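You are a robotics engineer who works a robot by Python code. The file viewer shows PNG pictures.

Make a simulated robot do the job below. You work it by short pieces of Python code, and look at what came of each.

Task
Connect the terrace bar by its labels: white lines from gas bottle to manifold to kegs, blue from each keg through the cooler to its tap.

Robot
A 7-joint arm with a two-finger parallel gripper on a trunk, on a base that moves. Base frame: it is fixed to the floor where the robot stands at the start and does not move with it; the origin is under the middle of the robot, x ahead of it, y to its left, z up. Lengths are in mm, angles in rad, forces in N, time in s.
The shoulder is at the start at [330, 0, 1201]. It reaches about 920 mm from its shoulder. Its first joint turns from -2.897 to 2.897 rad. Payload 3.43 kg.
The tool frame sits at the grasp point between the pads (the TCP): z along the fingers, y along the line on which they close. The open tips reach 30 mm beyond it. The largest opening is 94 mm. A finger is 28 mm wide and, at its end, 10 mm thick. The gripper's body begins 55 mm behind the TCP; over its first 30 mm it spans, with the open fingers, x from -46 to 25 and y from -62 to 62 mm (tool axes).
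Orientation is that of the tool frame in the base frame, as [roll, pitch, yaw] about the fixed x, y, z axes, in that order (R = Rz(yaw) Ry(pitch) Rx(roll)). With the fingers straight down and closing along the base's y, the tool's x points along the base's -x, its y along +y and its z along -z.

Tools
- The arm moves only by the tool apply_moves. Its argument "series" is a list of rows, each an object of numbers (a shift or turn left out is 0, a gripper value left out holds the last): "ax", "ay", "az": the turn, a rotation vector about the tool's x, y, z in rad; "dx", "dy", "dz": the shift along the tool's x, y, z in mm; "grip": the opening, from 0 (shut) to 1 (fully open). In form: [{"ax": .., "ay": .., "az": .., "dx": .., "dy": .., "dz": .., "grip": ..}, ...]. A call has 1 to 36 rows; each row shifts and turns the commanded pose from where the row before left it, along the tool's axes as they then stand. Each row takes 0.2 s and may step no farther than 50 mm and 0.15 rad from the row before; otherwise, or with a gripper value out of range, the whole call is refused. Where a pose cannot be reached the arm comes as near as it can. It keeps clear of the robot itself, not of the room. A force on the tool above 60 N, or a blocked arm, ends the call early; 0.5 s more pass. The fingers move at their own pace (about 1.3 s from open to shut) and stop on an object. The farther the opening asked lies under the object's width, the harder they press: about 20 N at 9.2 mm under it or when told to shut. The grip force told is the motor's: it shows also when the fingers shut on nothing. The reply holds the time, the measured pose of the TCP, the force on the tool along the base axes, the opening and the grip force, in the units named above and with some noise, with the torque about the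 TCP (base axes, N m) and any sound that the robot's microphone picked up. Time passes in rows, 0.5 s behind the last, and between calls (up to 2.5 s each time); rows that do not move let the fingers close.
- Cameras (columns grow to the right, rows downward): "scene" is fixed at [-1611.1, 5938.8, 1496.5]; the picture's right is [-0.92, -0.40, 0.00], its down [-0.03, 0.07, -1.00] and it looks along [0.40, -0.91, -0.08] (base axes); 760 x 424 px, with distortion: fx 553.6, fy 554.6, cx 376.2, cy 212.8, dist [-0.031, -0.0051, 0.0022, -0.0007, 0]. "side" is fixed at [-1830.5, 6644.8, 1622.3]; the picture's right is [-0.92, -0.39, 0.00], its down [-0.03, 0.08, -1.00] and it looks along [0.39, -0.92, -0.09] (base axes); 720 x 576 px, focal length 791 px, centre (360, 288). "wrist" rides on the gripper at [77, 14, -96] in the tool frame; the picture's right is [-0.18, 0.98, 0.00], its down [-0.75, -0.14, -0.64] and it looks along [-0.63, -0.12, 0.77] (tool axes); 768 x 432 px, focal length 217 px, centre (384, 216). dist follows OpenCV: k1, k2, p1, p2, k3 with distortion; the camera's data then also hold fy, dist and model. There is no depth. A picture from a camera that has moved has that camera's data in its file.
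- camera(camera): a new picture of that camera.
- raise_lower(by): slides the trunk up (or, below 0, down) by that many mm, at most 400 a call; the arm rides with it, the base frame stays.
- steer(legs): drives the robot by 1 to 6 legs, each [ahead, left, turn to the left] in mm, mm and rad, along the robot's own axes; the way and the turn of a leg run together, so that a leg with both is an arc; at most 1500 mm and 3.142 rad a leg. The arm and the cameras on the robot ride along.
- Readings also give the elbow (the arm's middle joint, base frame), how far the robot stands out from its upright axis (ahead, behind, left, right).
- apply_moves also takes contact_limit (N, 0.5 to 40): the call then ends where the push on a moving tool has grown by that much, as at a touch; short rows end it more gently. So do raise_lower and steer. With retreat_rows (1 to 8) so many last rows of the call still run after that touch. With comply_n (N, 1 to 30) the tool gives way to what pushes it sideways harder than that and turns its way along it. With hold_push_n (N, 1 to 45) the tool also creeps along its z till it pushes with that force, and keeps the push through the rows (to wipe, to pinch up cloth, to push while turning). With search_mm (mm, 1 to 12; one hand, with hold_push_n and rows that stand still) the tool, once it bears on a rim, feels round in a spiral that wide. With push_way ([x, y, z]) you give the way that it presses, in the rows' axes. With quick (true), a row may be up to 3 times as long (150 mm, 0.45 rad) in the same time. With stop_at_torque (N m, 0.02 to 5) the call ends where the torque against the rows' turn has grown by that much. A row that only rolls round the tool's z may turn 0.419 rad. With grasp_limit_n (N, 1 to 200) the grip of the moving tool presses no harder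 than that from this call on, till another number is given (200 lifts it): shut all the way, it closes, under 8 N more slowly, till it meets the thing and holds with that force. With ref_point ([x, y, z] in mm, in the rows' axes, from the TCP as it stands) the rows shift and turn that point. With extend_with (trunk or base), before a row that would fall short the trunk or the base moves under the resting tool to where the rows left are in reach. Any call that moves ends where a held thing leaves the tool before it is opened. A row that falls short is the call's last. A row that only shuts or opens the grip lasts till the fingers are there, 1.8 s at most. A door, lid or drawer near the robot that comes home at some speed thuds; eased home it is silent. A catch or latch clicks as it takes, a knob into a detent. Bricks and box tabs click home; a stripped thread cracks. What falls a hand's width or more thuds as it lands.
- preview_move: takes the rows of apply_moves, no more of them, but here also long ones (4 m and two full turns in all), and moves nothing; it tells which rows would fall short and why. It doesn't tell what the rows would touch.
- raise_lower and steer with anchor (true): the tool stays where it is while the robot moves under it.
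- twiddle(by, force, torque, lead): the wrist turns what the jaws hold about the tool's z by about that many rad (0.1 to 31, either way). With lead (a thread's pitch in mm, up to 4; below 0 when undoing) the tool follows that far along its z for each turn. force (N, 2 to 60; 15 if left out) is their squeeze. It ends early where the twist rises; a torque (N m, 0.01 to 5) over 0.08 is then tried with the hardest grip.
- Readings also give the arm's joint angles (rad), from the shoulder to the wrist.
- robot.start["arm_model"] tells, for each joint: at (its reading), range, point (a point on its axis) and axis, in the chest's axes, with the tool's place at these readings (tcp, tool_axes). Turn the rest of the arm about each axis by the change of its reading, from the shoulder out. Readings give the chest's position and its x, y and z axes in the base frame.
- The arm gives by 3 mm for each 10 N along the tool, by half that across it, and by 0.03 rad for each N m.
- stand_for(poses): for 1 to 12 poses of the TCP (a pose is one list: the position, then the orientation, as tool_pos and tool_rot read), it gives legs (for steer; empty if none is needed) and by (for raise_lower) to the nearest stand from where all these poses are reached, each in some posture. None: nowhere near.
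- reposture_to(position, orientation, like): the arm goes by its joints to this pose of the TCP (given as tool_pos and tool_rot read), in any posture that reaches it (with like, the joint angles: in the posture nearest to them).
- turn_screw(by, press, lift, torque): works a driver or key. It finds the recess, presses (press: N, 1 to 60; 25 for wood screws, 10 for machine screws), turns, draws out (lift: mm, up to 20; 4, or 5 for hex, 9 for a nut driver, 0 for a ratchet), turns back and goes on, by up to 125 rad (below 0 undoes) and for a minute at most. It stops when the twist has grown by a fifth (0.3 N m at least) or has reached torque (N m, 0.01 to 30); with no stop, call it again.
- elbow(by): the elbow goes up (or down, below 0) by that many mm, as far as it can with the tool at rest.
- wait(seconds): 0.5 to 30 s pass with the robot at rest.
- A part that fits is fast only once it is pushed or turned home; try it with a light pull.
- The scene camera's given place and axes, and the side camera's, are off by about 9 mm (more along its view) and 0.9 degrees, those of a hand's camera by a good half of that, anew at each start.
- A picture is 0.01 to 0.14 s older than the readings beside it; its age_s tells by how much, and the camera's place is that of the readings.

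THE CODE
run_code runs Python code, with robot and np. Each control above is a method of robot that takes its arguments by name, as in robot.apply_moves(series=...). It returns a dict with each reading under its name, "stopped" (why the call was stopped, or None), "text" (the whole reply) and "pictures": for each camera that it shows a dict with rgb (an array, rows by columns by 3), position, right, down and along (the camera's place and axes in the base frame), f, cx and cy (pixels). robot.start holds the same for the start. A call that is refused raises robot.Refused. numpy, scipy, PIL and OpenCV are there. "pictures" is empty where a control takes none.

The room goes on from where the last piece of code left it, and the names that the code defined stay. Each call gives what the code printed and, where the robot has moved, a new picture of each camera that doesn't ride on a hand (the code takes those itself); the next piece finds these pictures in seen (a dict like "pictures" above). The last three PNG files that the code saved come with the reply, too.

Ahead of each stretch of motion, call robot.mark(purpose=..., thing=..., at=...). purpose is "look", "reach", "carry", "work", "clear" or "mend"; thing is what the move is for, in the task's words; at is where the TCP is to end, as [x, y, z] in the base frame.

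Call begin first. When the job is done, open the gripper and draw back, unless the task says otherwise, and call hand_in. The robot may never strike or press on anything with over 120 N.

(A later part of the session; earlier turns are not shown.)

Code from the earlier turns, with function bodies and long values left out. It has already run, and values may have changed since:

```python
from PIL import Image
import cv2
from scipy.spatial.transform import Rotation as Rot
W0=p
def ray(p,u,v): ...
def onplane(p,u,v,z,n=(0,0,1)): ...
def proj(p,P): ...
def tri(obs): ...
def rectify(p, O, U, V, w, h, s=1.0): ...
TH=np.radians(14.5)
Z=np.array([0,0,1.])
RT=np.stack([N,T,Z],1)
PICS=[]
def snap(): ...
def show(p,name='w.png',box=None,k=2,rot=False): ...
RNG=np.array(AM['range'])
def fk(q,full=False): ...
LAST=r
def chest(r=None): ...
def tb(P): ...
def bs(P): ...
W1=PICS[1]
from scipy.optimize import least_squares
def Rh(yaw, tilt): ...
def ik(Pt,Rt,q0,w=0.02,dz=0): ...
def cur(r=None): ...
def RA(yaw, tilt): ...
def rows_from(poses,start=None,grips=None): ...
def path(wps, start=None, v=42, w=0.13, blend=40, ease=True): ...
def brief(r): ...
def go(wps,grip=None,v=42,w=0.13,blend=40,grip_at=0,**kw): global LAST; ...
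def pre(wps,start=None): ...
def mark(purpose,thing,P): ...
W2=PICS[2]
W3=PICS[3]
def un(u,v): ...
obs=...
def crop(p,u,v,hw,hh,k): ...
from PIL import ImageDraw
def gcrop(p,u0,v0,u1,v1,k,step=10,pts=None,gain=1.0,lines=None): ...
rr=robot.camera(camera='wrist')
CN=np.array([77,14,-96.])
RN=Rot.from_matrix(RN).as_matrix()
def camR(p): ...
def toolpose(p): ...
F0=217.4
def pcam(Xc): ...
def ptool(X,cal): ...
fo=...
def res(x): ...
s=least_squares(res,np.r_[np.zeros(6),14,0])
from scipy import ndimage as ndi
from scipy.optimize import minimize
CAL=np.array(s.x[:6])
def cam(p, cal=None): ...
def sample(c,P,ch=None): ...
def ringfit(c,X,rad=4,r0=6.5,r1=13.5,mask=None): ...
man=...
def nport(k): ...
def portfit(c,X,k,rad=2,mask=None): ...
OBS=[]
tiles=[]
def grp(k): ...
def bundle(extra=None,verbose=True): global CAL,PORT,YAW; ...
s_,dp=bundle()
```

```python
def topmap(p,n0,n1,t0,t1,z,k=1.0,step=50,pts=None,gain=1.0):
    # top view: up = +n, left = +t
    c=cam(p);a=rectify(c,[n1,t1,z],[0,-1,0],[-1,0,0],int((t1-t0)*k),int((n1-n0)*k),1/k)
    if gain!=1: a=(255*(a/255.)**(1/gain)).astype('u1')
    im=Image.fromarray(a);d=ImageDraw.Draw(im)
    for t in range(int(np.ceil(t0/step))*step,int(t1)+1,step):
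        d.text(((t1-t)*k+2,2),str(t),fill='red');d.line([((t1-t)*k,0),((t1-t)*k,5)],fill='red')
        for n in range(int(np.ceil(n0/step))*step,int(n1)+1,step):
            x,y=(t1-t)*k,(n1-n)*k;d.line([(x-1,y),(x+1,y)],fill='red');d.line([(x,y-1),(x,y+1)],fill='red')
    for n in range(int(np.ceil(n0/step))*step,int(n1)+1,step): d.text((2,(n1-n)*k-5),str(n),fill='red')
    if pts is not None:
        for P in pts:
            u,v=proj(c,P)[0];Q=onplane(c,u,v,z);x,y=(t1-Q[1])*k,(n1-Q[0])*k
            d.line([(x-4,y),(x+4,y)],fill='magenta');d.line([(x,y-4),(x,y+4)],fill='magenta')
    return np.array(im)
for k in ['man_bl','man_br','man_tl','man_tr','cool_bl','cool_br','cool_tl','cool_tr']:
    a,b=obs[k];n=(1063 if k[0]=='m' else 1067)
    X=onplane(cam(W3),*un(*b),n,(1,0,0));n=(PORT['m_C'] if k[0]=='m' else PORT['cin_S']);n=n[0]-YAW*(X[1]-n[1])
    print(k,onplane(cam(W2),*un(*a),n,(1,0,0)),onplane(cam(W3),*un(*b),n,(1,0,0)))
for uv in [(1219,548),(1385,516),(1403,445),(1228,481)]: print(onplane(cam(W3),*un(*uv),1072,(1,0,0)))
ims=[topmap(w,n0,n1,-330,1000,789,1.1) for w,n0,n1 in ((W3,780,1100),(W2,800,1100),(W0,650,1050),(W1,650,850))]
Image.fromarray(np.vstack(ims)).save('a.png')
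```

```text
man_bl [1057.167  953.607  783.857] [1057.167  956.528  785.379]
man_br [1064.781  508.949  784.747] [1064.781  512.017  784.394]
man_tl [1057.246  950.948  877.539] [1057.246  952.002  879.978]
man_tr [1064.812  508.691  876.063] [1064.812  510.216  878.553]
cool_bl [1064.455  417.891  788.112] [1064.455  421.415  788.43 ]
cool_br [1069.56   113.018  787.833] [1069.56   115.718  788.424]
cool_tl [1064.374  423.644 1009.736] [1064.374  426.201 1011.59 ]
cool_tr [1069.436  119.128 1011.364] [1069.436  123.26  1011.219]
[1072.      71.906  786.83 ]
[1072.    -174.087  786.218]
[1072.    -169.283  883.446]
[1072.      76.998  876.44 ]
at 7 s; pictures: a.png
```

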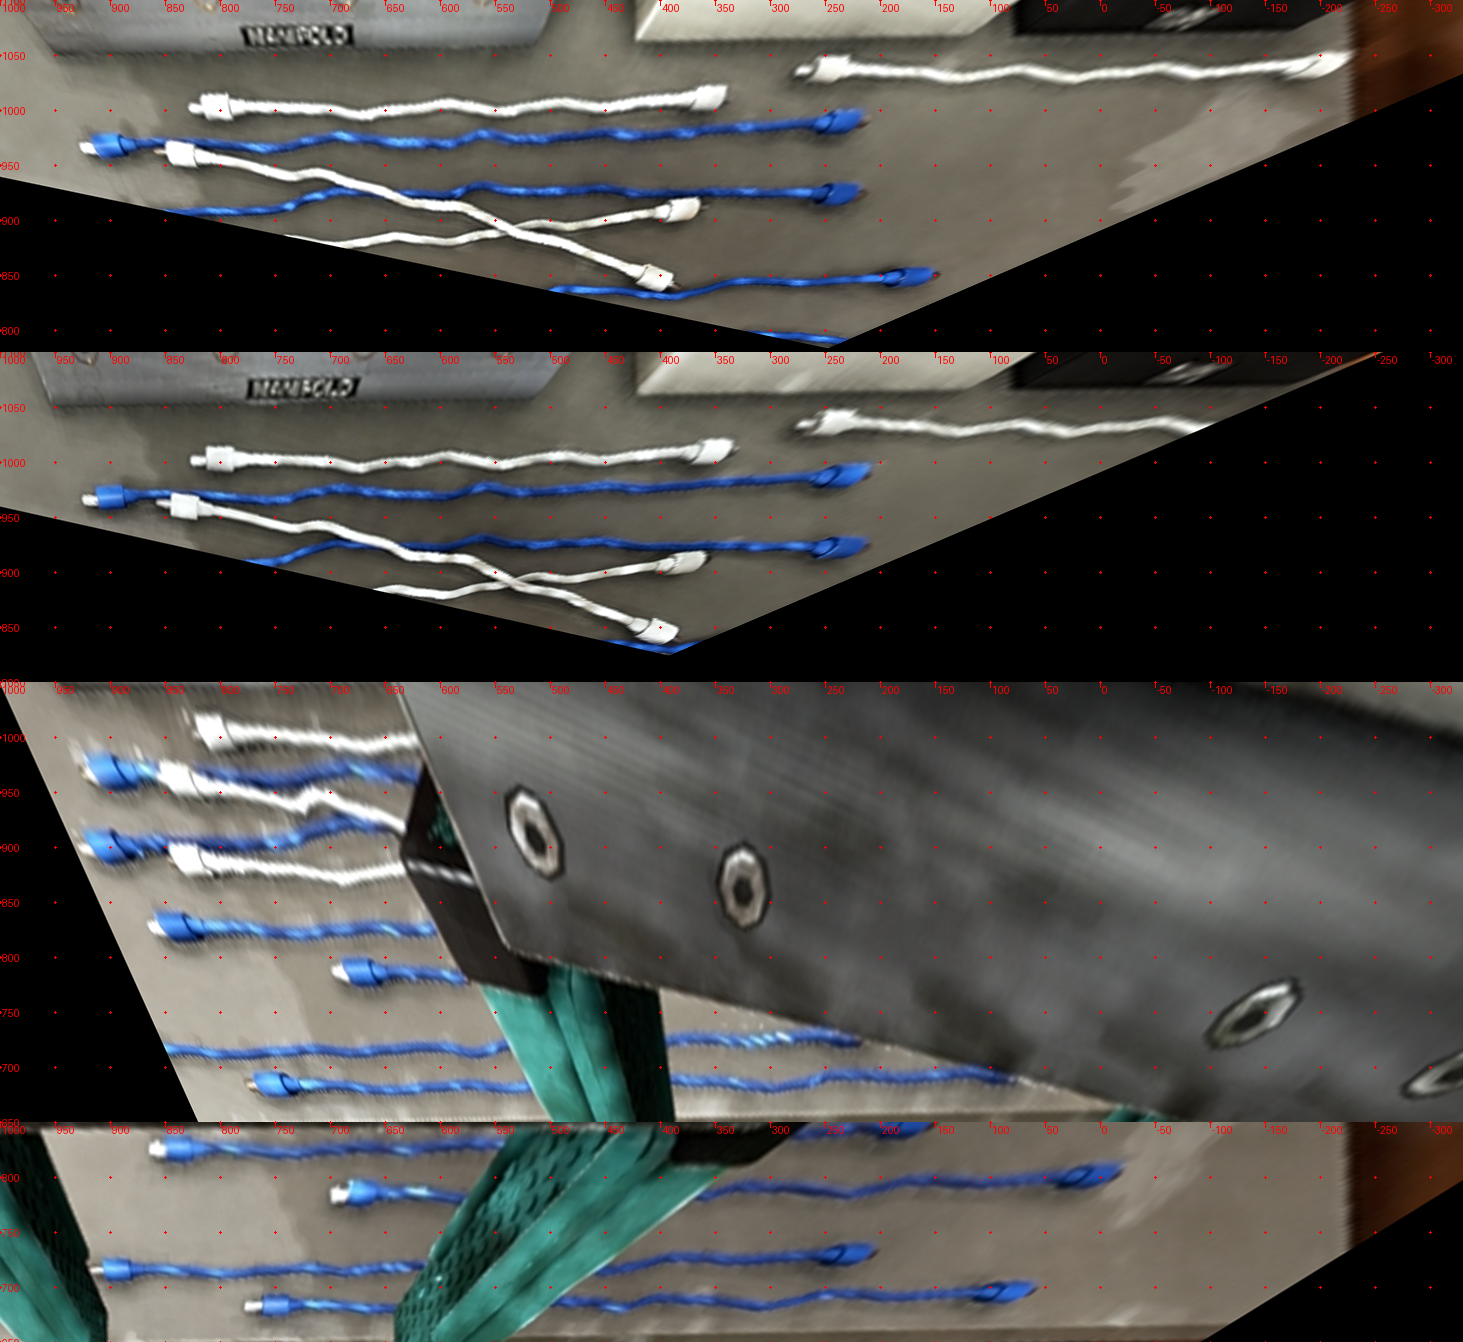

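```python
TH+=YAW
N=np.array([np.cos(TH),np.sin(TH),0]);T=np.array([-np.sin(TH),np.cos(TH),0]);RT=np.stack([N,T,Z],1)
s_,dp=bundle()
# hand geometry from the picture
cT=dict(position=CN+CAL[:3],f=F0,cx=383.5,cy=215.5);Rc_=RN@Rot.from_rotvec(CAL[3:]).as_matrix();cT.update(right=Rc_[:,0],down=Rc_[:,1],along=Rc_[:,2])
for nm,a,b in [('plate front',(441,546),(1100,464)),('plate back',(349,683),(1213,601)),('white',(330,715),(1230,640)),('white2',(245,864),(1410,864))]:
    print(nm,[(x,np.round(onplane(cT,a[0]/2,a[1]/2,x,(1,0,0))),np.round(onplane(cT,b[0]/2,b[1]/2,x,(1,0,0)))) for x in (20,25,30)])
def ik2(Pt,Rt,q0,sh,w=0.02):
    P=np.array(Pt,float)-sh
    def f(q):
        p,r_=fk(q)
        return np.r_[(p-P)/100,Rot.from_matrix(r_@Rt.T).as_rotvec()*3,w*(q-q0)]
    s=least_squares(f,np.clip(q0,RNG[:,0]+1e-3,RNG[:,1]-1e-3),bounds=(RNG[:,0],RNG[:,1]))
    e=f(s.x);pts=fk(s.x,True)[2]
    return np.round(s.x,2),round(np.linalg.norm(e[:3])*100,1),round(np.linalg.norm(e[3:6])/3,3),np.round(sh+pts[3])
q0=np.array([-1.6,1.3,1.3,1.8,-1.65,-1.25,0.3])
for sh in ([590,610,1350],[560,600,1330]):
    print(sh)
    for P,y in [((1130,970,1028),0),((1045,894,850),0),((1013,770,819),90),((1013,350,819),-90),((850,400,819),-110),((1040,180,819),0),((1130,540,1028),0),((1045,550,850),0),((900,800,819),90),((700,860,819),90)]:
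        print(P,y,*ik2(P,RA(y,24),q0,np.array(sh,float)))
print(tb(LAST['chest position']))
```

```text
cal [-6.422 -2.081  0.363 -0.001  0.012  0.001] sd [0.879 0.418 1.697 0.005 0.002 0.002] yaw 3.11108843981438e-06 rms 0.06697180913115662 sd n [  4.276   2.9     3.027   3.712 100.      5.592] sd z [1.915 1.973 1.992 2.456 3.094 4.478]
bottle [1156.   969.3 1003.6]
cin_C [1071.4  208.1  921.3]
cin_L [1071.4  282.7  921.3]
cin_S [1071.4  357.1  921.3]
cout_C [1071.4  143.3  831.9]
cout_L [1071.4  217.9  831.9]
cout_S [1071.4  292.3  831.9]
kC_gas [1153.1  536.9 1003. ]
kC_out [1153.1  483.1 1003. ]
kL_gas [1153.1  845.6 1003. ]
kL_out [1153.1  791.8 1003. ]
kS_gas [1153.1  691.1 1003. ]
kS_out [1153.1  637.6 1003. ]
m_C [1073.3  549.6  825.5]
m_L [1073.3  778.8  825.5]
m_S [1073.3  664.3  825.5]
m_in [1073.3  893.5  825.5]
t_C [1070.4    6.1  832.7]
t_L [1070.4 -151.3  832.7]
t_S [1070.4  -73.4  832.7]
plate front [(20, array([ 20., -52., -52.]), array([ 20.,  51., -52.])), (25, array([ 25., -45., -57.]), array([ 25.,  47., -57.])), (30, array([ 30., -39., -61.]), array([ 30.,  43., -61.]))]
plate back [(20, array([ 20., -52., -73.]), array([ 20.,  51., -73.])), (25, array([ 25., -45., -75.]), array([ 25.,  47., -75.])), (30, array([ 30., -39., -78.]), array([ 30.,  43., -77.]))]
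white [(20, array([ 20., -51., -77.]), array([ 20.,  49., -77.])), (25, array([ 25., -45., -79.]), array([ 25.,  46., -79.])), (30, array([ 30., -39., -81.]), array([ 30.,  42., -80.]))]
white2 [(20, array([ 20., -50., -90.]), array([ 20.,  49., -92.])), (25, array([ 25., -44., -90.]), array([ 25.,  45., -93.])), (30, array([ 30., -38., -91.]), array([ 30.,  42., -93.]))]
[590, 610, 1350]
(1130, 970, 1028) 0 [-1.31  1.26  1.48  1.14 -1.33 -1.11  0.19] 0.0 0.0 [ 718.  942. 1239.]
(1045, 894, 850) 0 [-1.52  0.93  1.67  1.34 -1.   -0.94  0.09] 0.0 0.0 [ 643.  903. 1126.]
(1013, 770, 819) 90 [-1.22  0.61  1.45  1.54 -0.2  -1.7  -1.77] 0.0 0.0 [ 700.  801. 1049.]
(1013, 350, 819) -90 [-0.48  0.86  1.7   1.27 -1.2  -0.96  0.76] 0.0 0.0 [ 854.  706. 1105.]
(850, 400, 819) -110 [-0.85  0.84  2.05  1.74 -1.07 -1.05  0.87] 0.0 0.0 [ 789.  786. 1088.]
(1040, 180, 819) 0 [ 0.35  0.98  1.43  0.8  -0.62 -1.14 -1.35] 0.1 0.0 [ 870.  469. 1149.]
(1130, 540, 1028) 0 [-0.76  1.11  1.43  1.72 -0.81 -1.49 -0.87] 0.0 0.0 [ 859.  813. 1190.]
(1045, 550, 850) 0 [-1.1   0.62  1.64  1.76 -0.37 -1.35 -0.66] 0.0 0.0 [ 720.  782. 1046.]
(900, 800, 819) 90 [-1.83  0.57  1.86  1.87 -0.13 -1.72 -1.66] 0.0 0.0 [ 576.  803. 1032.]
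(700, 860, 819) 90 [-2.63  0.86  2.31  2.14 -0.18 -1.44 -1.46] 0.0 0.0 [ 374.  764. 1088.]
[560, 600, 1330]
(1130, 970, 1028) 0 [-1.21  1.3   1.45  0.99 -1.38 -1.11  0.26] 0.0 0.0 [ 720.  923. 1236.]
(1045, 894, 850) 0 [-1.43  0.98  1.62  1.26 -1.06 -0.94  0.11] 0.0 0.0 [ 642.  898. 1122.]
(1013, 770, 819) 90 [-1.11  0.72  1.41  1.45 -0.3  -1.69 -1.81] 0.0 0.0 [ 704.  806. 1055.]
(1013, 350, 819) -90 [-0.47  0.91  1.66  1.23 -1.27 -0.98  0.82] 0.0 0.0 [ 836.  697. 1099.]
(850, 400, 819) -110 [-0.84  0.88  1.99  1.72 -1.14 -1.08  0.92] 0.0 0.0 [ 770.  782. 1081.]
(1040, 180, 819) 0 [ 0.31  1.03  1.44  0.79 -0.67 -1.13 -1.29] 0.1 0.0 [ 853.  466. 1142.]
(1130, 540, 1028) 0 [-0.73  1.19  1.42  1.62 -0.89 -1.44 -0.83] 0.0 0.0 [ 844.  802. 1198.]
(1045, 550, 850) 0 [-1.    0.71  1.57  1.7  -0.46 -1.34 -0.67] 0.0 0.0 [ 722.  783. 1049.]
(900, 800, 819) 90 [-1.7   0.56  1.7   1.83 -0.14 -1.76 -1.61] 0.0 0.0 [ 573.  795. 1013.]
(700, 860, 819) 90 [-2.51  0.83  2.21  2.14 -0.22 -1.52 -1.47] 0.0 0.0 [ 369.  777. 1063.]
[ 536.426  372.906 1199.2  ]
at 7 s; pictures: none, as the robot has not moved
```

```python
mark('reach','white line',(826,865,1087))
LAST=robot.raise_lower(by=135,anchor=True);brief(LAST)
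LAST=robot.steer(legs=[[35,232,0]]);brief(LAST)
print(tb(LAST['chest position']))
p=snap();show(p,rot=True)
```

```text
t 9.7 P [ 797.5  627.9 1086.7] z [ 0.57  -0.012 -0.821] y [ 0.018  1.    -0.001] F [-0.6 -0.3 -0.1] gap 37.1 gf 0.0 stop None
   q [-2.236, 1.218, 1.616, 2.278, -1.258, -1.155, -0.023] elbow [ 356.  672. 1205.] trunk [-531.0, 79.0]
t 11.9 P [ 836.4  859.8 1088.7] z [ 0.572 -0.01  -0.82 ] y [ 0.017  1.    -0.   ] F [-0.1 -0.2  0.8] gap 37.1 gf 0.1 stop None
   q [-2.234, 1.22, 1.616, 2.278, -1.26, -1.155, -0.023] elbow [ 396.  901. 1203.] trunk [-529.0, 81.0]
[ 574.761  603.227 1332.6  ]
at 12 s; pictures: scene, side, w.png
```

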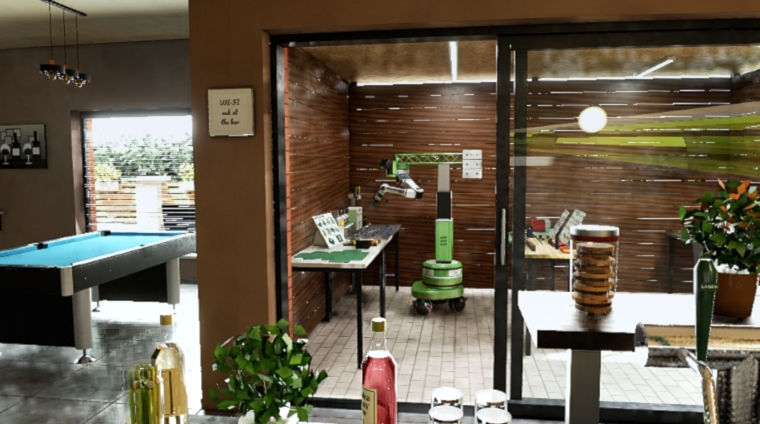

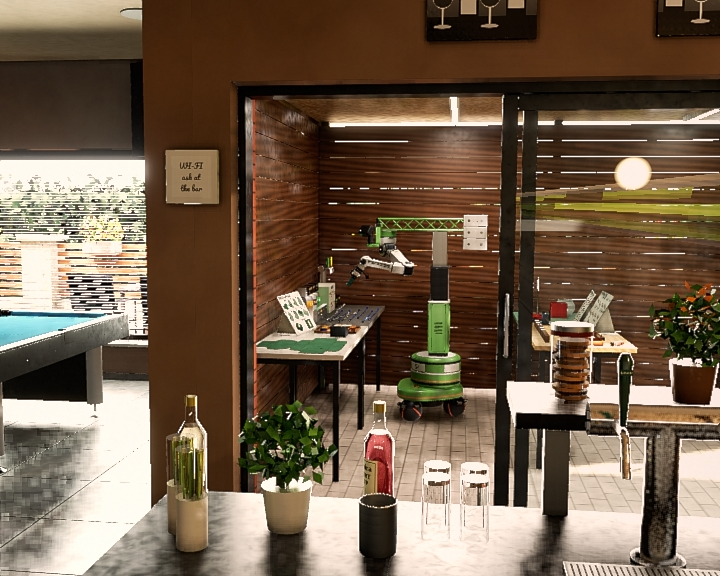

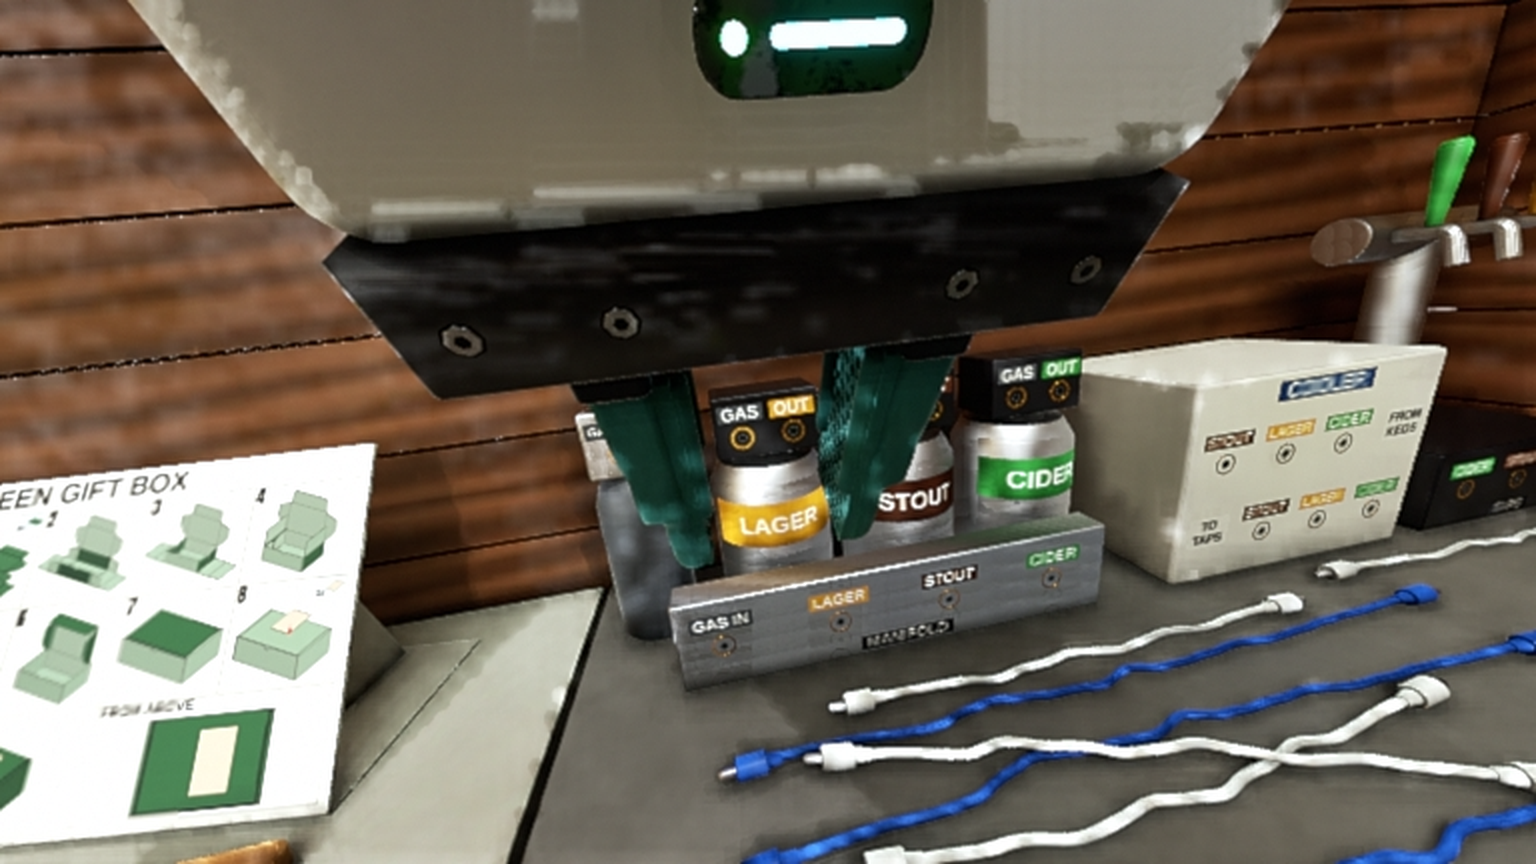

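```python
def addobs(i,names,rad=2,mask=None,save='ports.png'):
    global OBS
    c=cam(PICS[i]);tl=[]
    for k in names:
        X2,q_=portfit(c,PORT[k],k,rad,mask);d=X2-PORT[k]
        ok=np.linalg.norm(d)<rad+2
        print(k,np.round(d[1:],2),round(q_),'' if ok else 'REJ')
        OBS=[o for o in OBS if not(o[0]==i and o[1]==k)]
        if ok: OBS.append((i,k,proj(c,X2)[0]))
        tl.append(rectify(c,X2+[0,20,20],[0,-1,0],[0,0,-1],160,160,0.25));cv2.circle(tl[-1],(80,80),56,(255,0,255),1);cv2.circle(tl[-1],(80,80),1,(255,0,255),1)
    if save:
        while len(tl)>9 and len(tl)%9: tl.append(tl[0]*0)
        Image.fromarray(np.vstack([np.hstack(tl[i:i+9]) for i in range(0,len(tl),9)])).save(save)
addobs(4,['m_in','m_L','m_S','m_C','kL_gas','kL_out','kC_gas','kC_out','cin_S','cin_L','cin_C','cout_S','cout_L','cout_C','t_C'])
s_,dp=bundle()
def go(wps,grip=None,v=42,w=0.13,blend=40,grip_at=0,check=True,**kw):
    global LAST
    ps=path(wps,v=v,w=w,blend=blend)
    g=[None]*len(ps)
    if grip is not None: g[min(grip_at,len(ps)-1)]=grip
    rows=rows_from(ps,grips=g)
    for i in range(0,len(rows),36):
        if check:
            t=robot.preview_move(series=rows[i:i+36])['text']
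            if 'every row is in reach' not in t: raise RuntimeError(t)
        LAST=robot.apply_moves(series=rows[i:i+36],**kw)
        if LAST['stopped']: break
    brief(LAST);return LAST
for a,b,c_ in [((743,755),(570,730),(833,707)),((768,747),(594,724),(859,700)),((734,808),(539,781),(839,756))]:
    print(tri([(cam(W2),*un(*a)),(cam(W3),*un(*b)),(cam(PICS[4]),*un(*c_))]))
Image.fromarray(topmap(PICS[4],850,1100,650,1000,793,4,25)).save('a.png')
```

```text
m_in [ 0.35 -0.22] 486 
m_L [0.46 0.28] 615 
m_S [0.69 0.55] 460 
m_C [1.1  0.79] 411 
kL_gas [ 0.79 -0.47] 1210 
kL_out [ 1.02 -0.21] 195 
kC_gas [1.31 0.34] 138 
kC_out [1.43 0.81] 129 
cin_S [2.42 1.34] 3038 
cin_L [2.94 1.47] 2088 
cin_C [3.28 1.63] 1873 
cout_S [2.75 1.63] 1650 
cout_L [2.76 2.11] 1525 
cout_C [2.87 1.78] 1321 
t_C [ 5.47 -1.89] 22 REJ
cal [-6.647 -2.111  0.724 -0.     0.012  0.001] sd [0.814 0.375 1.614 0.004 0.002 0.001] yaw 0.00022742977246778477 rms 0.06579470311107953 sd n [  4.042   2.439   2.659   2.921 100.      4.613] sd z [1.761 1.69  1.662 1.94  2.396 3.7  ]
bottle [1157.4  969.9 1003.1]
cin_C [1073.5  206.2  920.2]
cin_L [1073.5  281.1  920.2]
cin_S [1073.5  355.8  920.2]
cout_C [1073.5  141.   830.5]
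cout_L [1073.5  215.8  830.5]
cout_S [1073.5  290.8  830.5]
kC_gas [1154.6  536.6 1002.4]
kC_out [1154.6  482.7 1002.4]
kL_gas [1154.6  846.  1002.4]
kL_out [1154.6  792.1 1002.4]
kS_gas [1154.6  691.2 1002.4]
kS_out [1154.6  637.5 1002.4]
m_C [1074.5  549.4  824.7]
m_L [1074.4  779.   824.7]
m_S [1074.5  664.3  824.7]
m_in [1074.4  893.9  824.7]
t_C [1073.2    2.   830.7]
t_L [1073.3 -156.3  830.7]
t_S [1073.3  -78.   830.7]
(array([1017.21 ,  806.612,  787.773]), [array([0.6, 0.3]), array([-0.3,  0. ]), array([-0.4, -0.3])])
(array([1013.67 ,  784.308,  792.76 ]), [array([0.3, 0.1]), array([-0.1,  0.3]), array([-0.2, -0.4])])
(array([970.387, 816.347, 793.728]), [array([0.3, 0.4]), array([-0.1, -0. ]), array([-0.2, -0.3])])
at 12 s; pictures: ports.png, a.png
```

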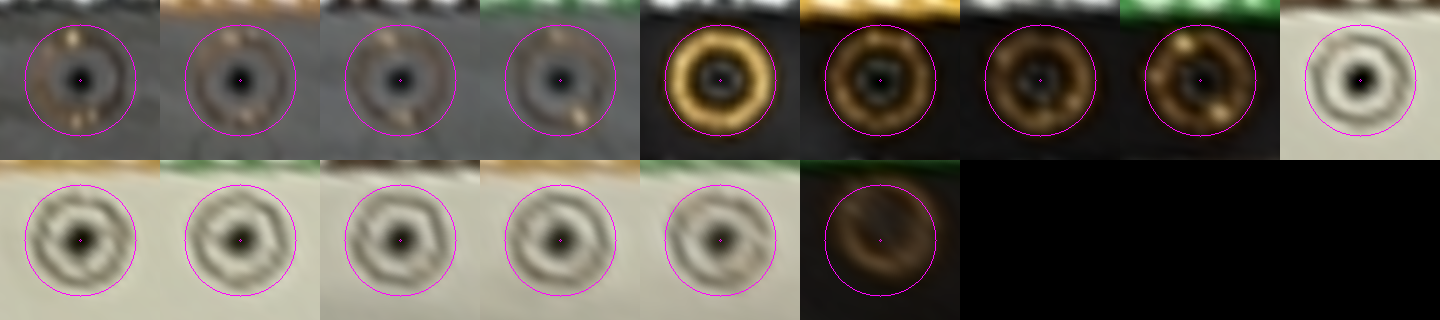

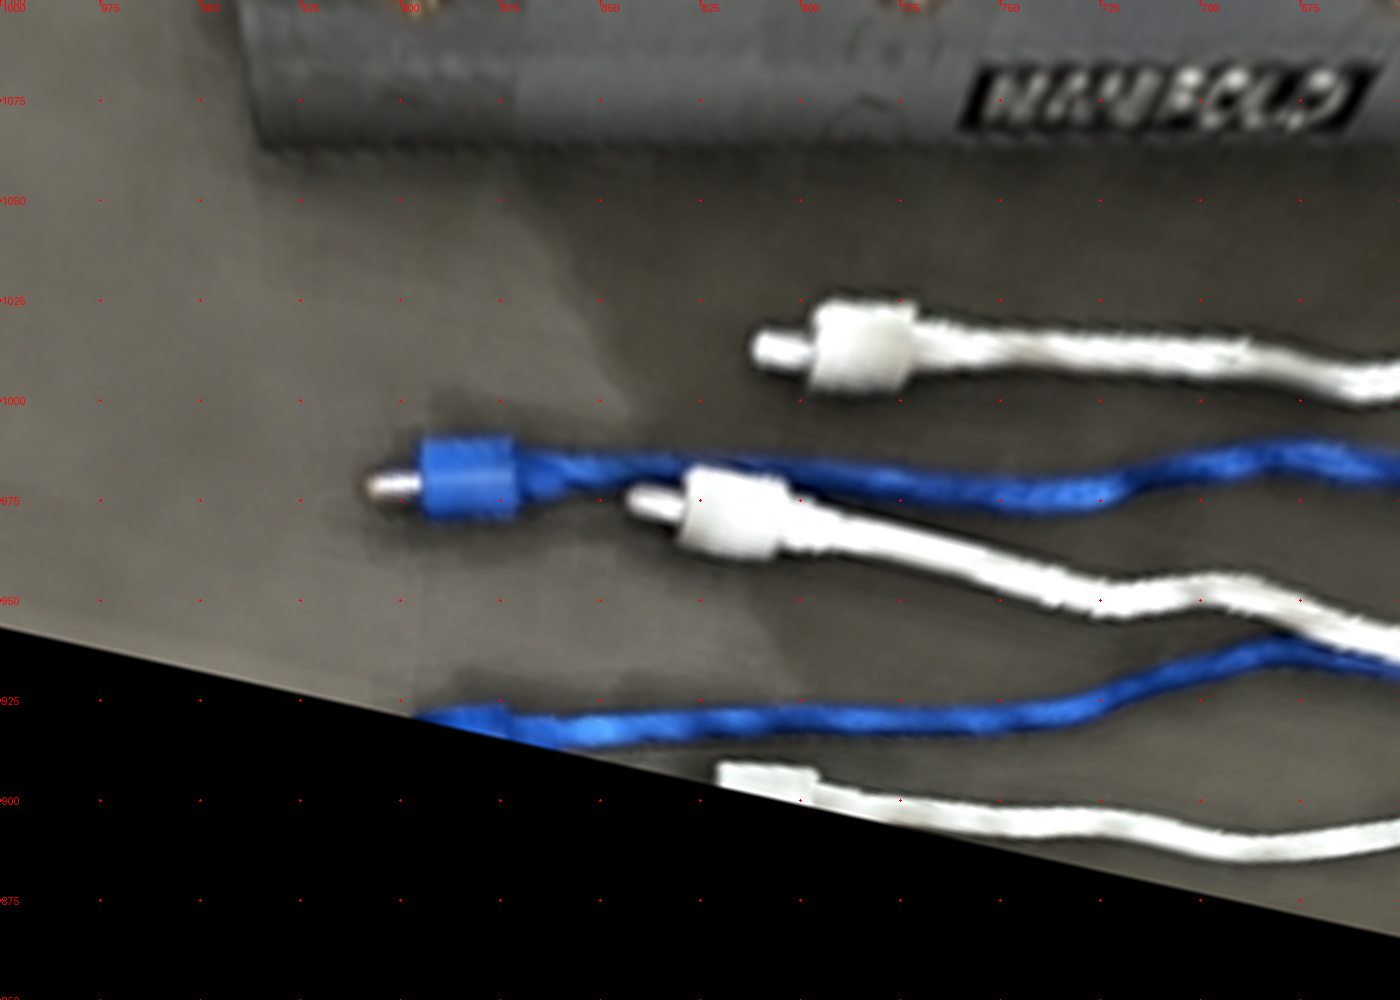

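```python
ZT=782.5;RP=8.0
def dvec(yaw,pitch=0):
    a=np.radians(yaw);b=np.radians(pitch);return np.array([np.cos(a)*np.cos(b),np.sin(a)*np.cos(b),np.sin(b)])
def grasp_pose(F,yaw,al,lean=0,margin=2.5,clear=1.0):
    a=np.radians(al);d=dvec(yaw)
    FN=14*np.cos(a)+30*np.sin(a)+margin;FZ=14*np.sin(a)+30*np.cos(a)+clear-RP+22*abs(np.sin(np.radians(lean)))
    L=Rot.from_rotvec(d*np.radians(lean)).as_matrix()   # lean>0: top of the hand goes to the right of the heading
    return np.array(F,float)+L@(-d*FN+Z*FZ),L@RA(yaw,al)
F=np.array([1016,796.5,ZT+RP]);Pg,Rg=grasp_pose(F,90,20,lean=-2);print(Pg,Rg[:,2])
mark('reach','white line (bottle to manifold), first plug',Pg)
go([(Pg+[0,0,45],Rg)],grip=28/94)
p=snap();show(p,rot=True)
```

```text
[1015.067  770.584  817.231] [ 0.033  0.342 -0.939]
t 15.1 P [1014.9  771.2  860. ] z [ 0.029  0.339 -0.94 ] y [-0.999 -0.002 -0.032] F [ 0.4 -0.5 -0.2] gap 28.0 gf 0.1 stop None
   q [-1.22, 0.583, 1.26, 1.646, -0.211, -1.808, -1.639] elbow [ 685.  790. 1029.] trunk [-529.0, 81.0]
   >> joints allow a turn about the tool's z of: [5.411, -1.745]
at 15 s; pictures: scene, side, w.png
```

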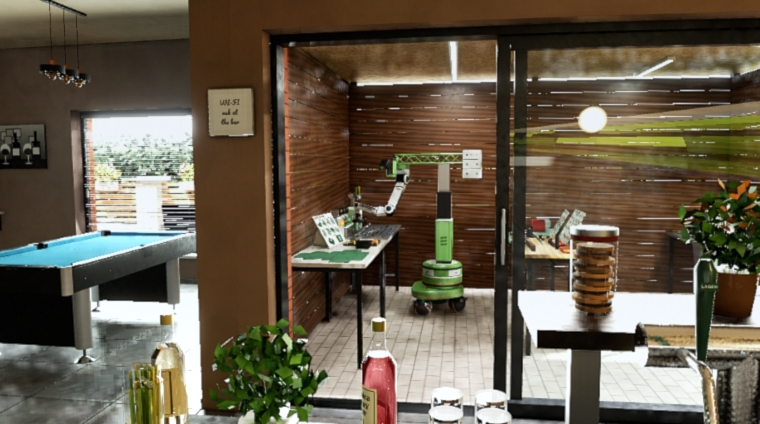

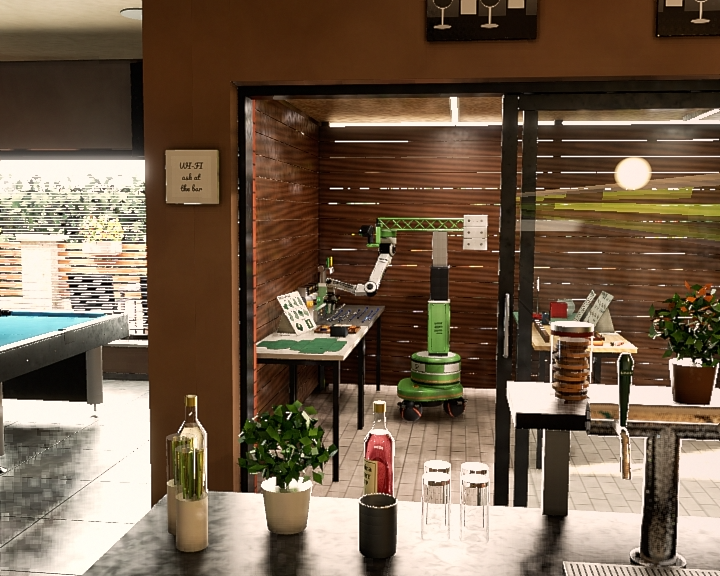

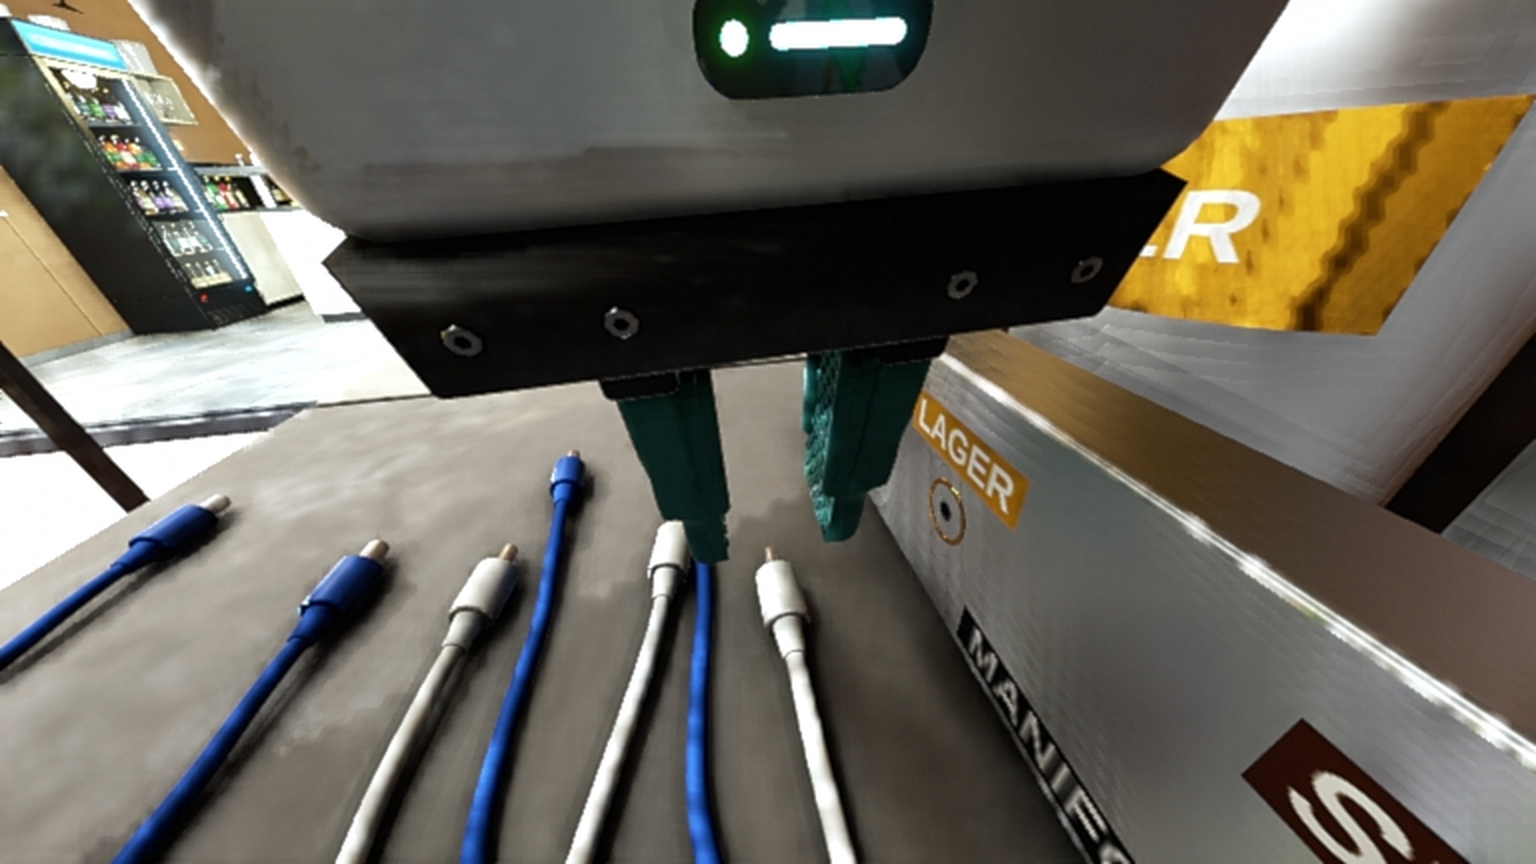

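```python
addobs(5,['m_L'],rad=4,save=None)
DIM=dict(r=8.0,L=24.0,sr=3.0,sl=14.0)
def frame(d):
    d=np.array(d,float);d/=np.linalg.norm(d);e=np.cross(Z,d);e/=np.linalg.norm(e);return d,e,np.cross(d,e)
def circ(C,d,r,n=40):
    d,e,f=frame(d);a=np.linspace(0,2*np.pi,n,endpoint=False)
    return C+r*(np.cos(a)[:,None]*e+np.sin(a)[:,None]*f)
def hull(c,P):
    uv=proj(c,P)[0].astype('f4');return cv2.convexHull(uv)[:,0,:].astype(float)
def plug_lines(c,F,d,D=None):
    D=D or DIM;F=np.array(F,float);d=np.array(d,float)
    b=hull(c,np.vstack([circ(F,d,D['r']),circ(F-d*D['L'],d,D['r'])]))
    s=hull(c,np.vstack([circ(F,d,D['sr']),circ(F+d*D['sl'],d,D['sr'])]))
    bk=proj(c,circ(F-d*D['L'],d,D['r']))[0]
    return [np.vstack([x,x[:1]]) for x in (b,s,bk)]
def resamp(L,n):
    s=np.r_[0,np.cumsum(np.linalg.norm(np.diff(L,axis=0),axis=1))];q=np.linspace(0,s[-1],n,endpoint=False)
    P=np.stack([np.interp(q,s,L[:,0]),np.interp(q,s,L[:,1])],1);Tn=np.roll(P,-1,0)-np.roll(P,1,0);Tn/=np.linalg.norm(Tn,axis=1)[:,None]+1e-9
    return P,np.stack([Tn[:,1],-Tn[:,0]],1)
def featimg(p,col):
    a=p['rgb'].astype('f4')
    if col=='w': return np.sqrt(a.min(2)+10)*12
    return np.sqrt(np.clip(a[...,2]-a[...,0]+20,1,None))*12
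def plug_score(c,I,F,d,D=None,h=0.9):
    L=plug_lines(c,F,d,D)[0];P,Nn=resamp(L,80)
    Nn*=np.sign(np.sum(Nn*(P-P.mean(0))))
    g=lambda X: ndi.map_coordinates(I,[X[:,1],X[:,0]],order=1)
    return np.mean(np.tanh((g(P-h*Nn)-g(P+h*Nn))/60))
def overlay(p,F,d,D=None,hw=40,k=7,gain=1.2,rot=True):
    c=cam(p);u,v=proj(c,np.array(F)-np.array(d)*8)[0]
    a=gcrop(p,u-hw,v-hw,u+hw,v+hw,k,step=0,lines=plug_lines(c,F,d,D),gain=gain)
    return a[::-1,::-1] if rot else a
def fit_plug(p,F,yaw,col,rad=4,dy=10,pitch=0):
    c=cam(p);I=featimg(p,col);F=np.array(F,float)
    def sc(x,h=0.9): return -plug_score(c,I,F+[x[0],x[1],0],dvec(yaw+x[2],pitch),h=h)
    st=max(1.5,rad/5)
    cand=sorted((sc((a,b,y),1.8),a,b,y) for a in np.arange(-rad,rad+.1,st) for b in np.arange(-rad,rad+.1,st) for y in np.linspace(-dy,dy,max(3,int(dy/5)+1)))
    o=min((minimize(sc,x[1:],method='Nelder-Mead',options=dict(xatol=.03,fatol=1e-4,initial_simplex=np.array(x[1:])+np.vstack([np.zeros(3),np.diag([1,1,3.])]))) for x in cand[:4]),key=lambda o:o.fun)
    return F+[o.x[0],o.x[1],0],yaw+o.x[2],-o.fun
# joint fit of size and height from four views
views=[PICS[i] for i in (2,3,4,5)];cs=[cam(w) for w in views];Is=[featimg(w,'w') for w in views]
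def sc(x): return -sum(wt*plug_score(c,I,x[:3],dvec(x[3]),dict(DIM,r=x[4],L=x[5])) for c,I,wt in zip(cs,Is,(1,1,1,3)))
x0=np.array([1016,796.5,790.5,90,8,24.])
o=minimize(sc,x0,method='Nelder-Mead',options=dict(initial_simplex=x0+np.vstack([np.zeros(6),np.diag([1,1,1,3,.5,1])]),maxfev=1500));print(o.x,o.fun)
D=dict(DIM,r=o.x[4],L=o.x[5])
Image.fromarray(np.hstack([overlay(views[3],o.x[:3],dvec(o.x[3]),D,40,9),overlay(views[2],o.x[:3],dvec(o.x[3]),D,20,18)])).save('a.png')
s_,dp=bundle()
```

```text
m_L [-1.43  1.41] 1322 
[1016.43   794.509  789.366   92.049    7.682   21.356] -3.1692733764648438
cal [-6.7   -2.124  1.168 -0.002  0.012  0.002] sd [0.604 0.374 0.728 0.002 0.002 0.001] yaw 0.00019258757392034767 rms 0.06528897459684692 sd n [  3.497   1.588   1.227   1.969 100.      3.93 ] sd z [1.276 1.076 0.968 1.491 1.862 3.301]
bottle [1157.9  969.9 1003.4]
cin_C [1074.1  206.   920.3]
cin_L [1074.1  280.9  920.3]
cin_S [1074.1  355.6  920.3]
cout_C [1074.2  140.9  830.6]
cout_L [1074.1  215.8  830.6]
cout_S [1074.1  290.7  830.6]
kC_gas [1155.1  536.5 1002.6]
kC_out [1155.1  482.6 1002.6]
kL_gas [1155.1  846.  1002.6]
kL_out [1155.1  792.1 1002.6]
kS_gas [1155.1  691.1 1002.6]
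kS_out [1155.1  637.4 1002.6]
m_C [1075.2  549.3  824.8]
m_L [1075.2  779.   824.8]
m_S [1075.2  664.2  824.8]
m_in [1075.2  893.8  824.8]
t_C [1073.9    1.8  830.7]
t_L [1074.  -156.6  830.7]
t_S [1073.9  -78.2  830.7]
at 15 s; pictures: a.png
```

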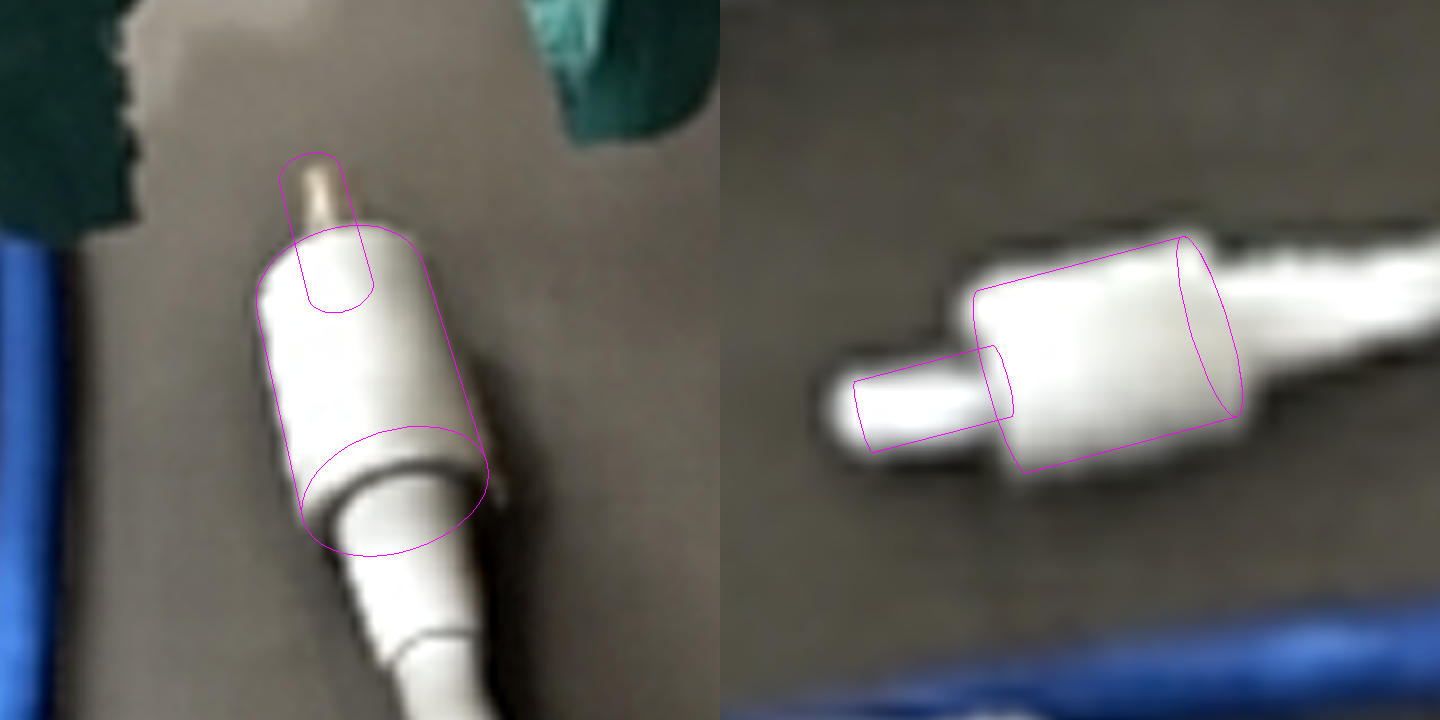

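```python
DIM.update(r=7.8,L=23.0,sr=2.7,sl=14.0);RP=7.8;ZT=781.7
F,yaw,q_=fit_plug(PICS[5],[1016.4,795,ZT+RP],91,'w');print(F,yaw,q_)
Pg,Rg=grasp_pose(F,yaw,20,lean=-2);print(Pg)
def rows(poses,grips=None,**kw):
    global LAST
    LAST=robot.apply_moves(series=rows_from(poses,grips=grips),**kw);brief(LAST);return LAST
ps=[(Pg+[0,0,h],Rg) for h in (30,18,9,4,3,2,1.2,.4,-.4,-1.2,-2,-2.8)]
rows(ps,contact_limit=2.5)
p=snap();print(toolpose(p)[0])
Image.fromarray(overlay(p,F,dvec(yaw),None,60,8,1.5)).save('a.png')
```

```text
[1016.357  794.126  789.5  ] 92.92344693365631 0.455025851726532
[1016.74   768.196  816.43 ]
t 18.8 P [1016.   766.7  814.3] z [ 0.017  0.351 -0.936] y [-0.998 -0.049 -0.036] F [ 1.   0.  -0.4] gap 28.0 gf 0.1 stop None
   q [-1.182, 0.532, 1.248, 1.531, -0.145, -1.709, -1.682] elbow [ 686.  771. 1022.] trunk [-529.0, 81.0]
   >> joints allow a turn about the tool's z of: [5.411, -1.571]
[1015.489  767.182  814.247]
at 19 s; pictures: scene, side, a.png
```

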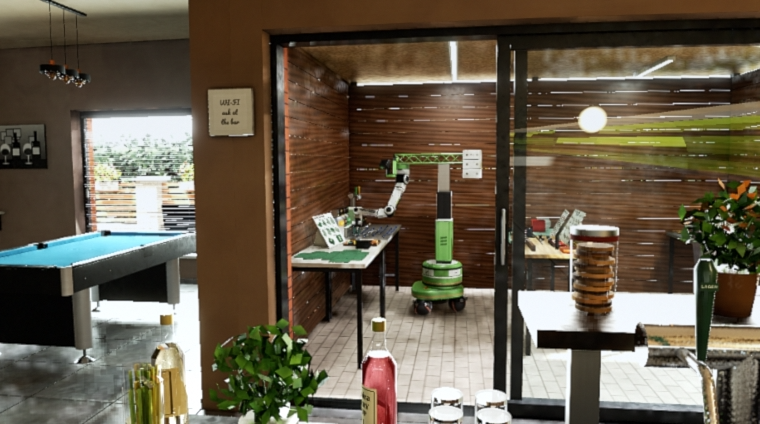

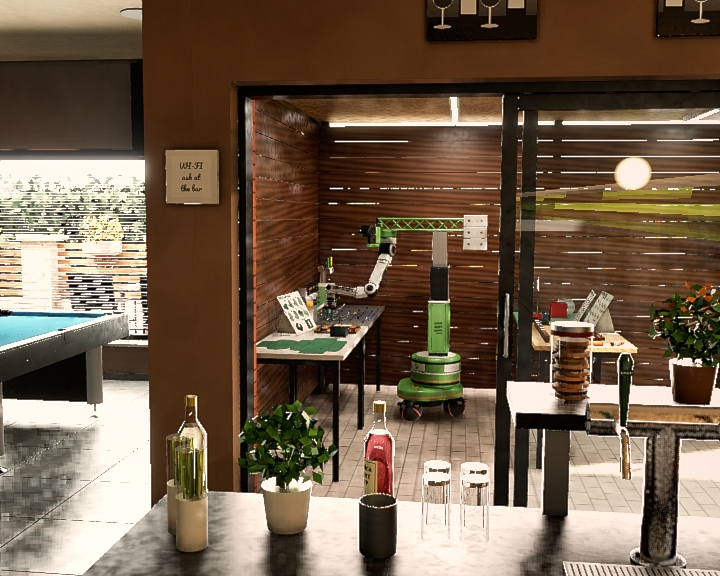

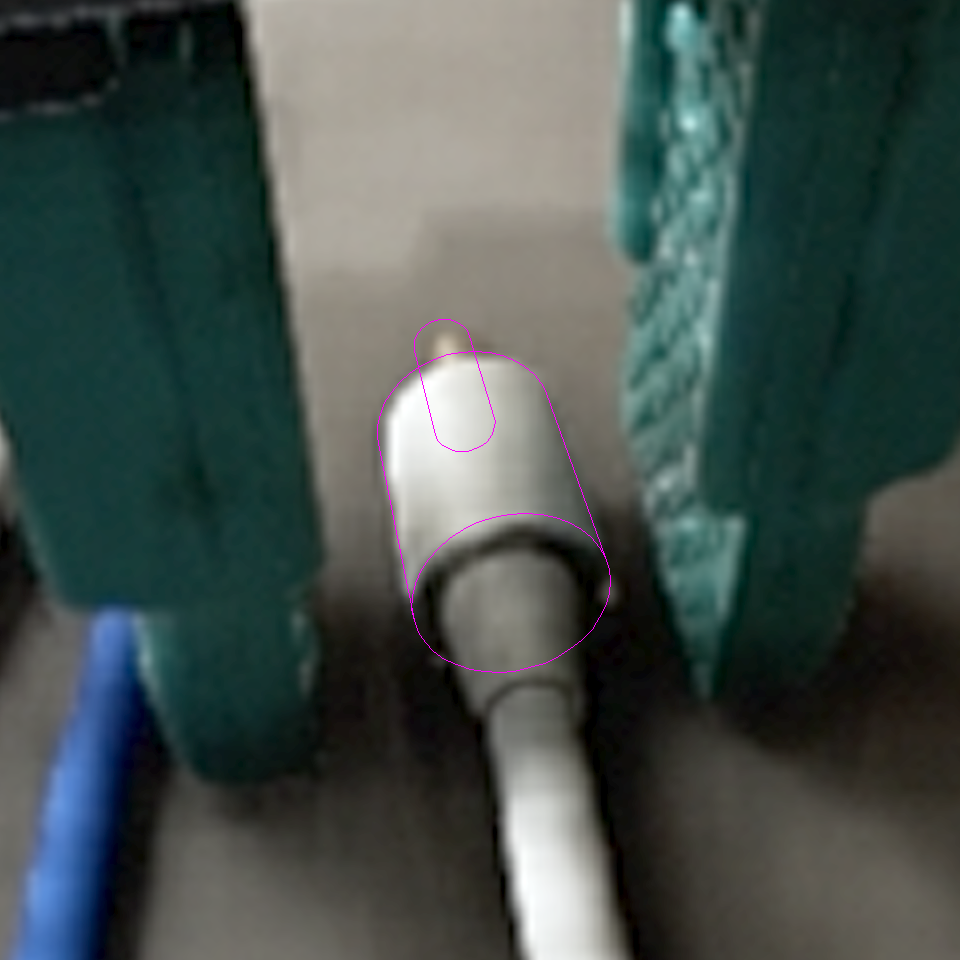

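```python
def cur(r=None):
    r=r or LAST
    return tb(r['tool_pos']),RT.T@Rot.from_euler('xyz',r['tool_rot']).as_matrix()
P,R=cur()
rows([(P+dvec(yaw)*1.0,R)],grips=[0.0])
LAST=robot.apply_moves(series=[dict(grip=0.0)]);brief(LAST)
p=snap();Pt,Rt=toolpose(p);print(Pt)
F2,yaw2,q_=fit_plug(p,F,yaw,'w',rad=2,dy=4);print(F2,yaw2,q_)
print('in hand',Rt.T@(F2-Pt),Rt.T@dvec(yaw2))
Image.fromarray(overlay(p,F2,dvec(yaw2),None,60,8,1.5)).save('a.png')
```

```text
t 19.5 P [1017.4  767.5  813.5] z [ 0.017  0.351 -0.936] y [-0.998 -0.049 -0.036] F [-0.3  0.9  0.5] gap 15.0 gf 20.3 stop None
   q [-1.183, 0.532, 1.246, 1.527, -0.145, -1.707, -1.681] elbow [ 686.  771. 1022.] trunk [-529.0, 81.0]
   >> joints allow a turn about the tool's z of: [5.411, -1.571]
t 19.8 P [1017.5  767.6  813.5] z [ 0.017  0.351 -0.936] y [-0.998 -0.049 -0.036] F [ 0.6 -0.4 -0.6] gap 14.7 gf 19.9 stop None
   q [-1.183, 0.532, 1.246, 1.527, -0.145, -1.707, -1.681] elbow [ 686.  771. 1022.] trunk [-529.0, 81.0]
   >> mean force: [0.07, -0.33, -0.53]
   >> joints allow a turn about the tool's z of: [5.411, -1.571]
[1016.825  768.279  815.568]
[1016.154  796.08   789.5  ] 98.41256279194687 0.16480807960033417
in hand [-17.01    0.211  34.11 ] [-0.935  0.097  0.343]
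at 20 s; pictures: scene, side, a.png
```

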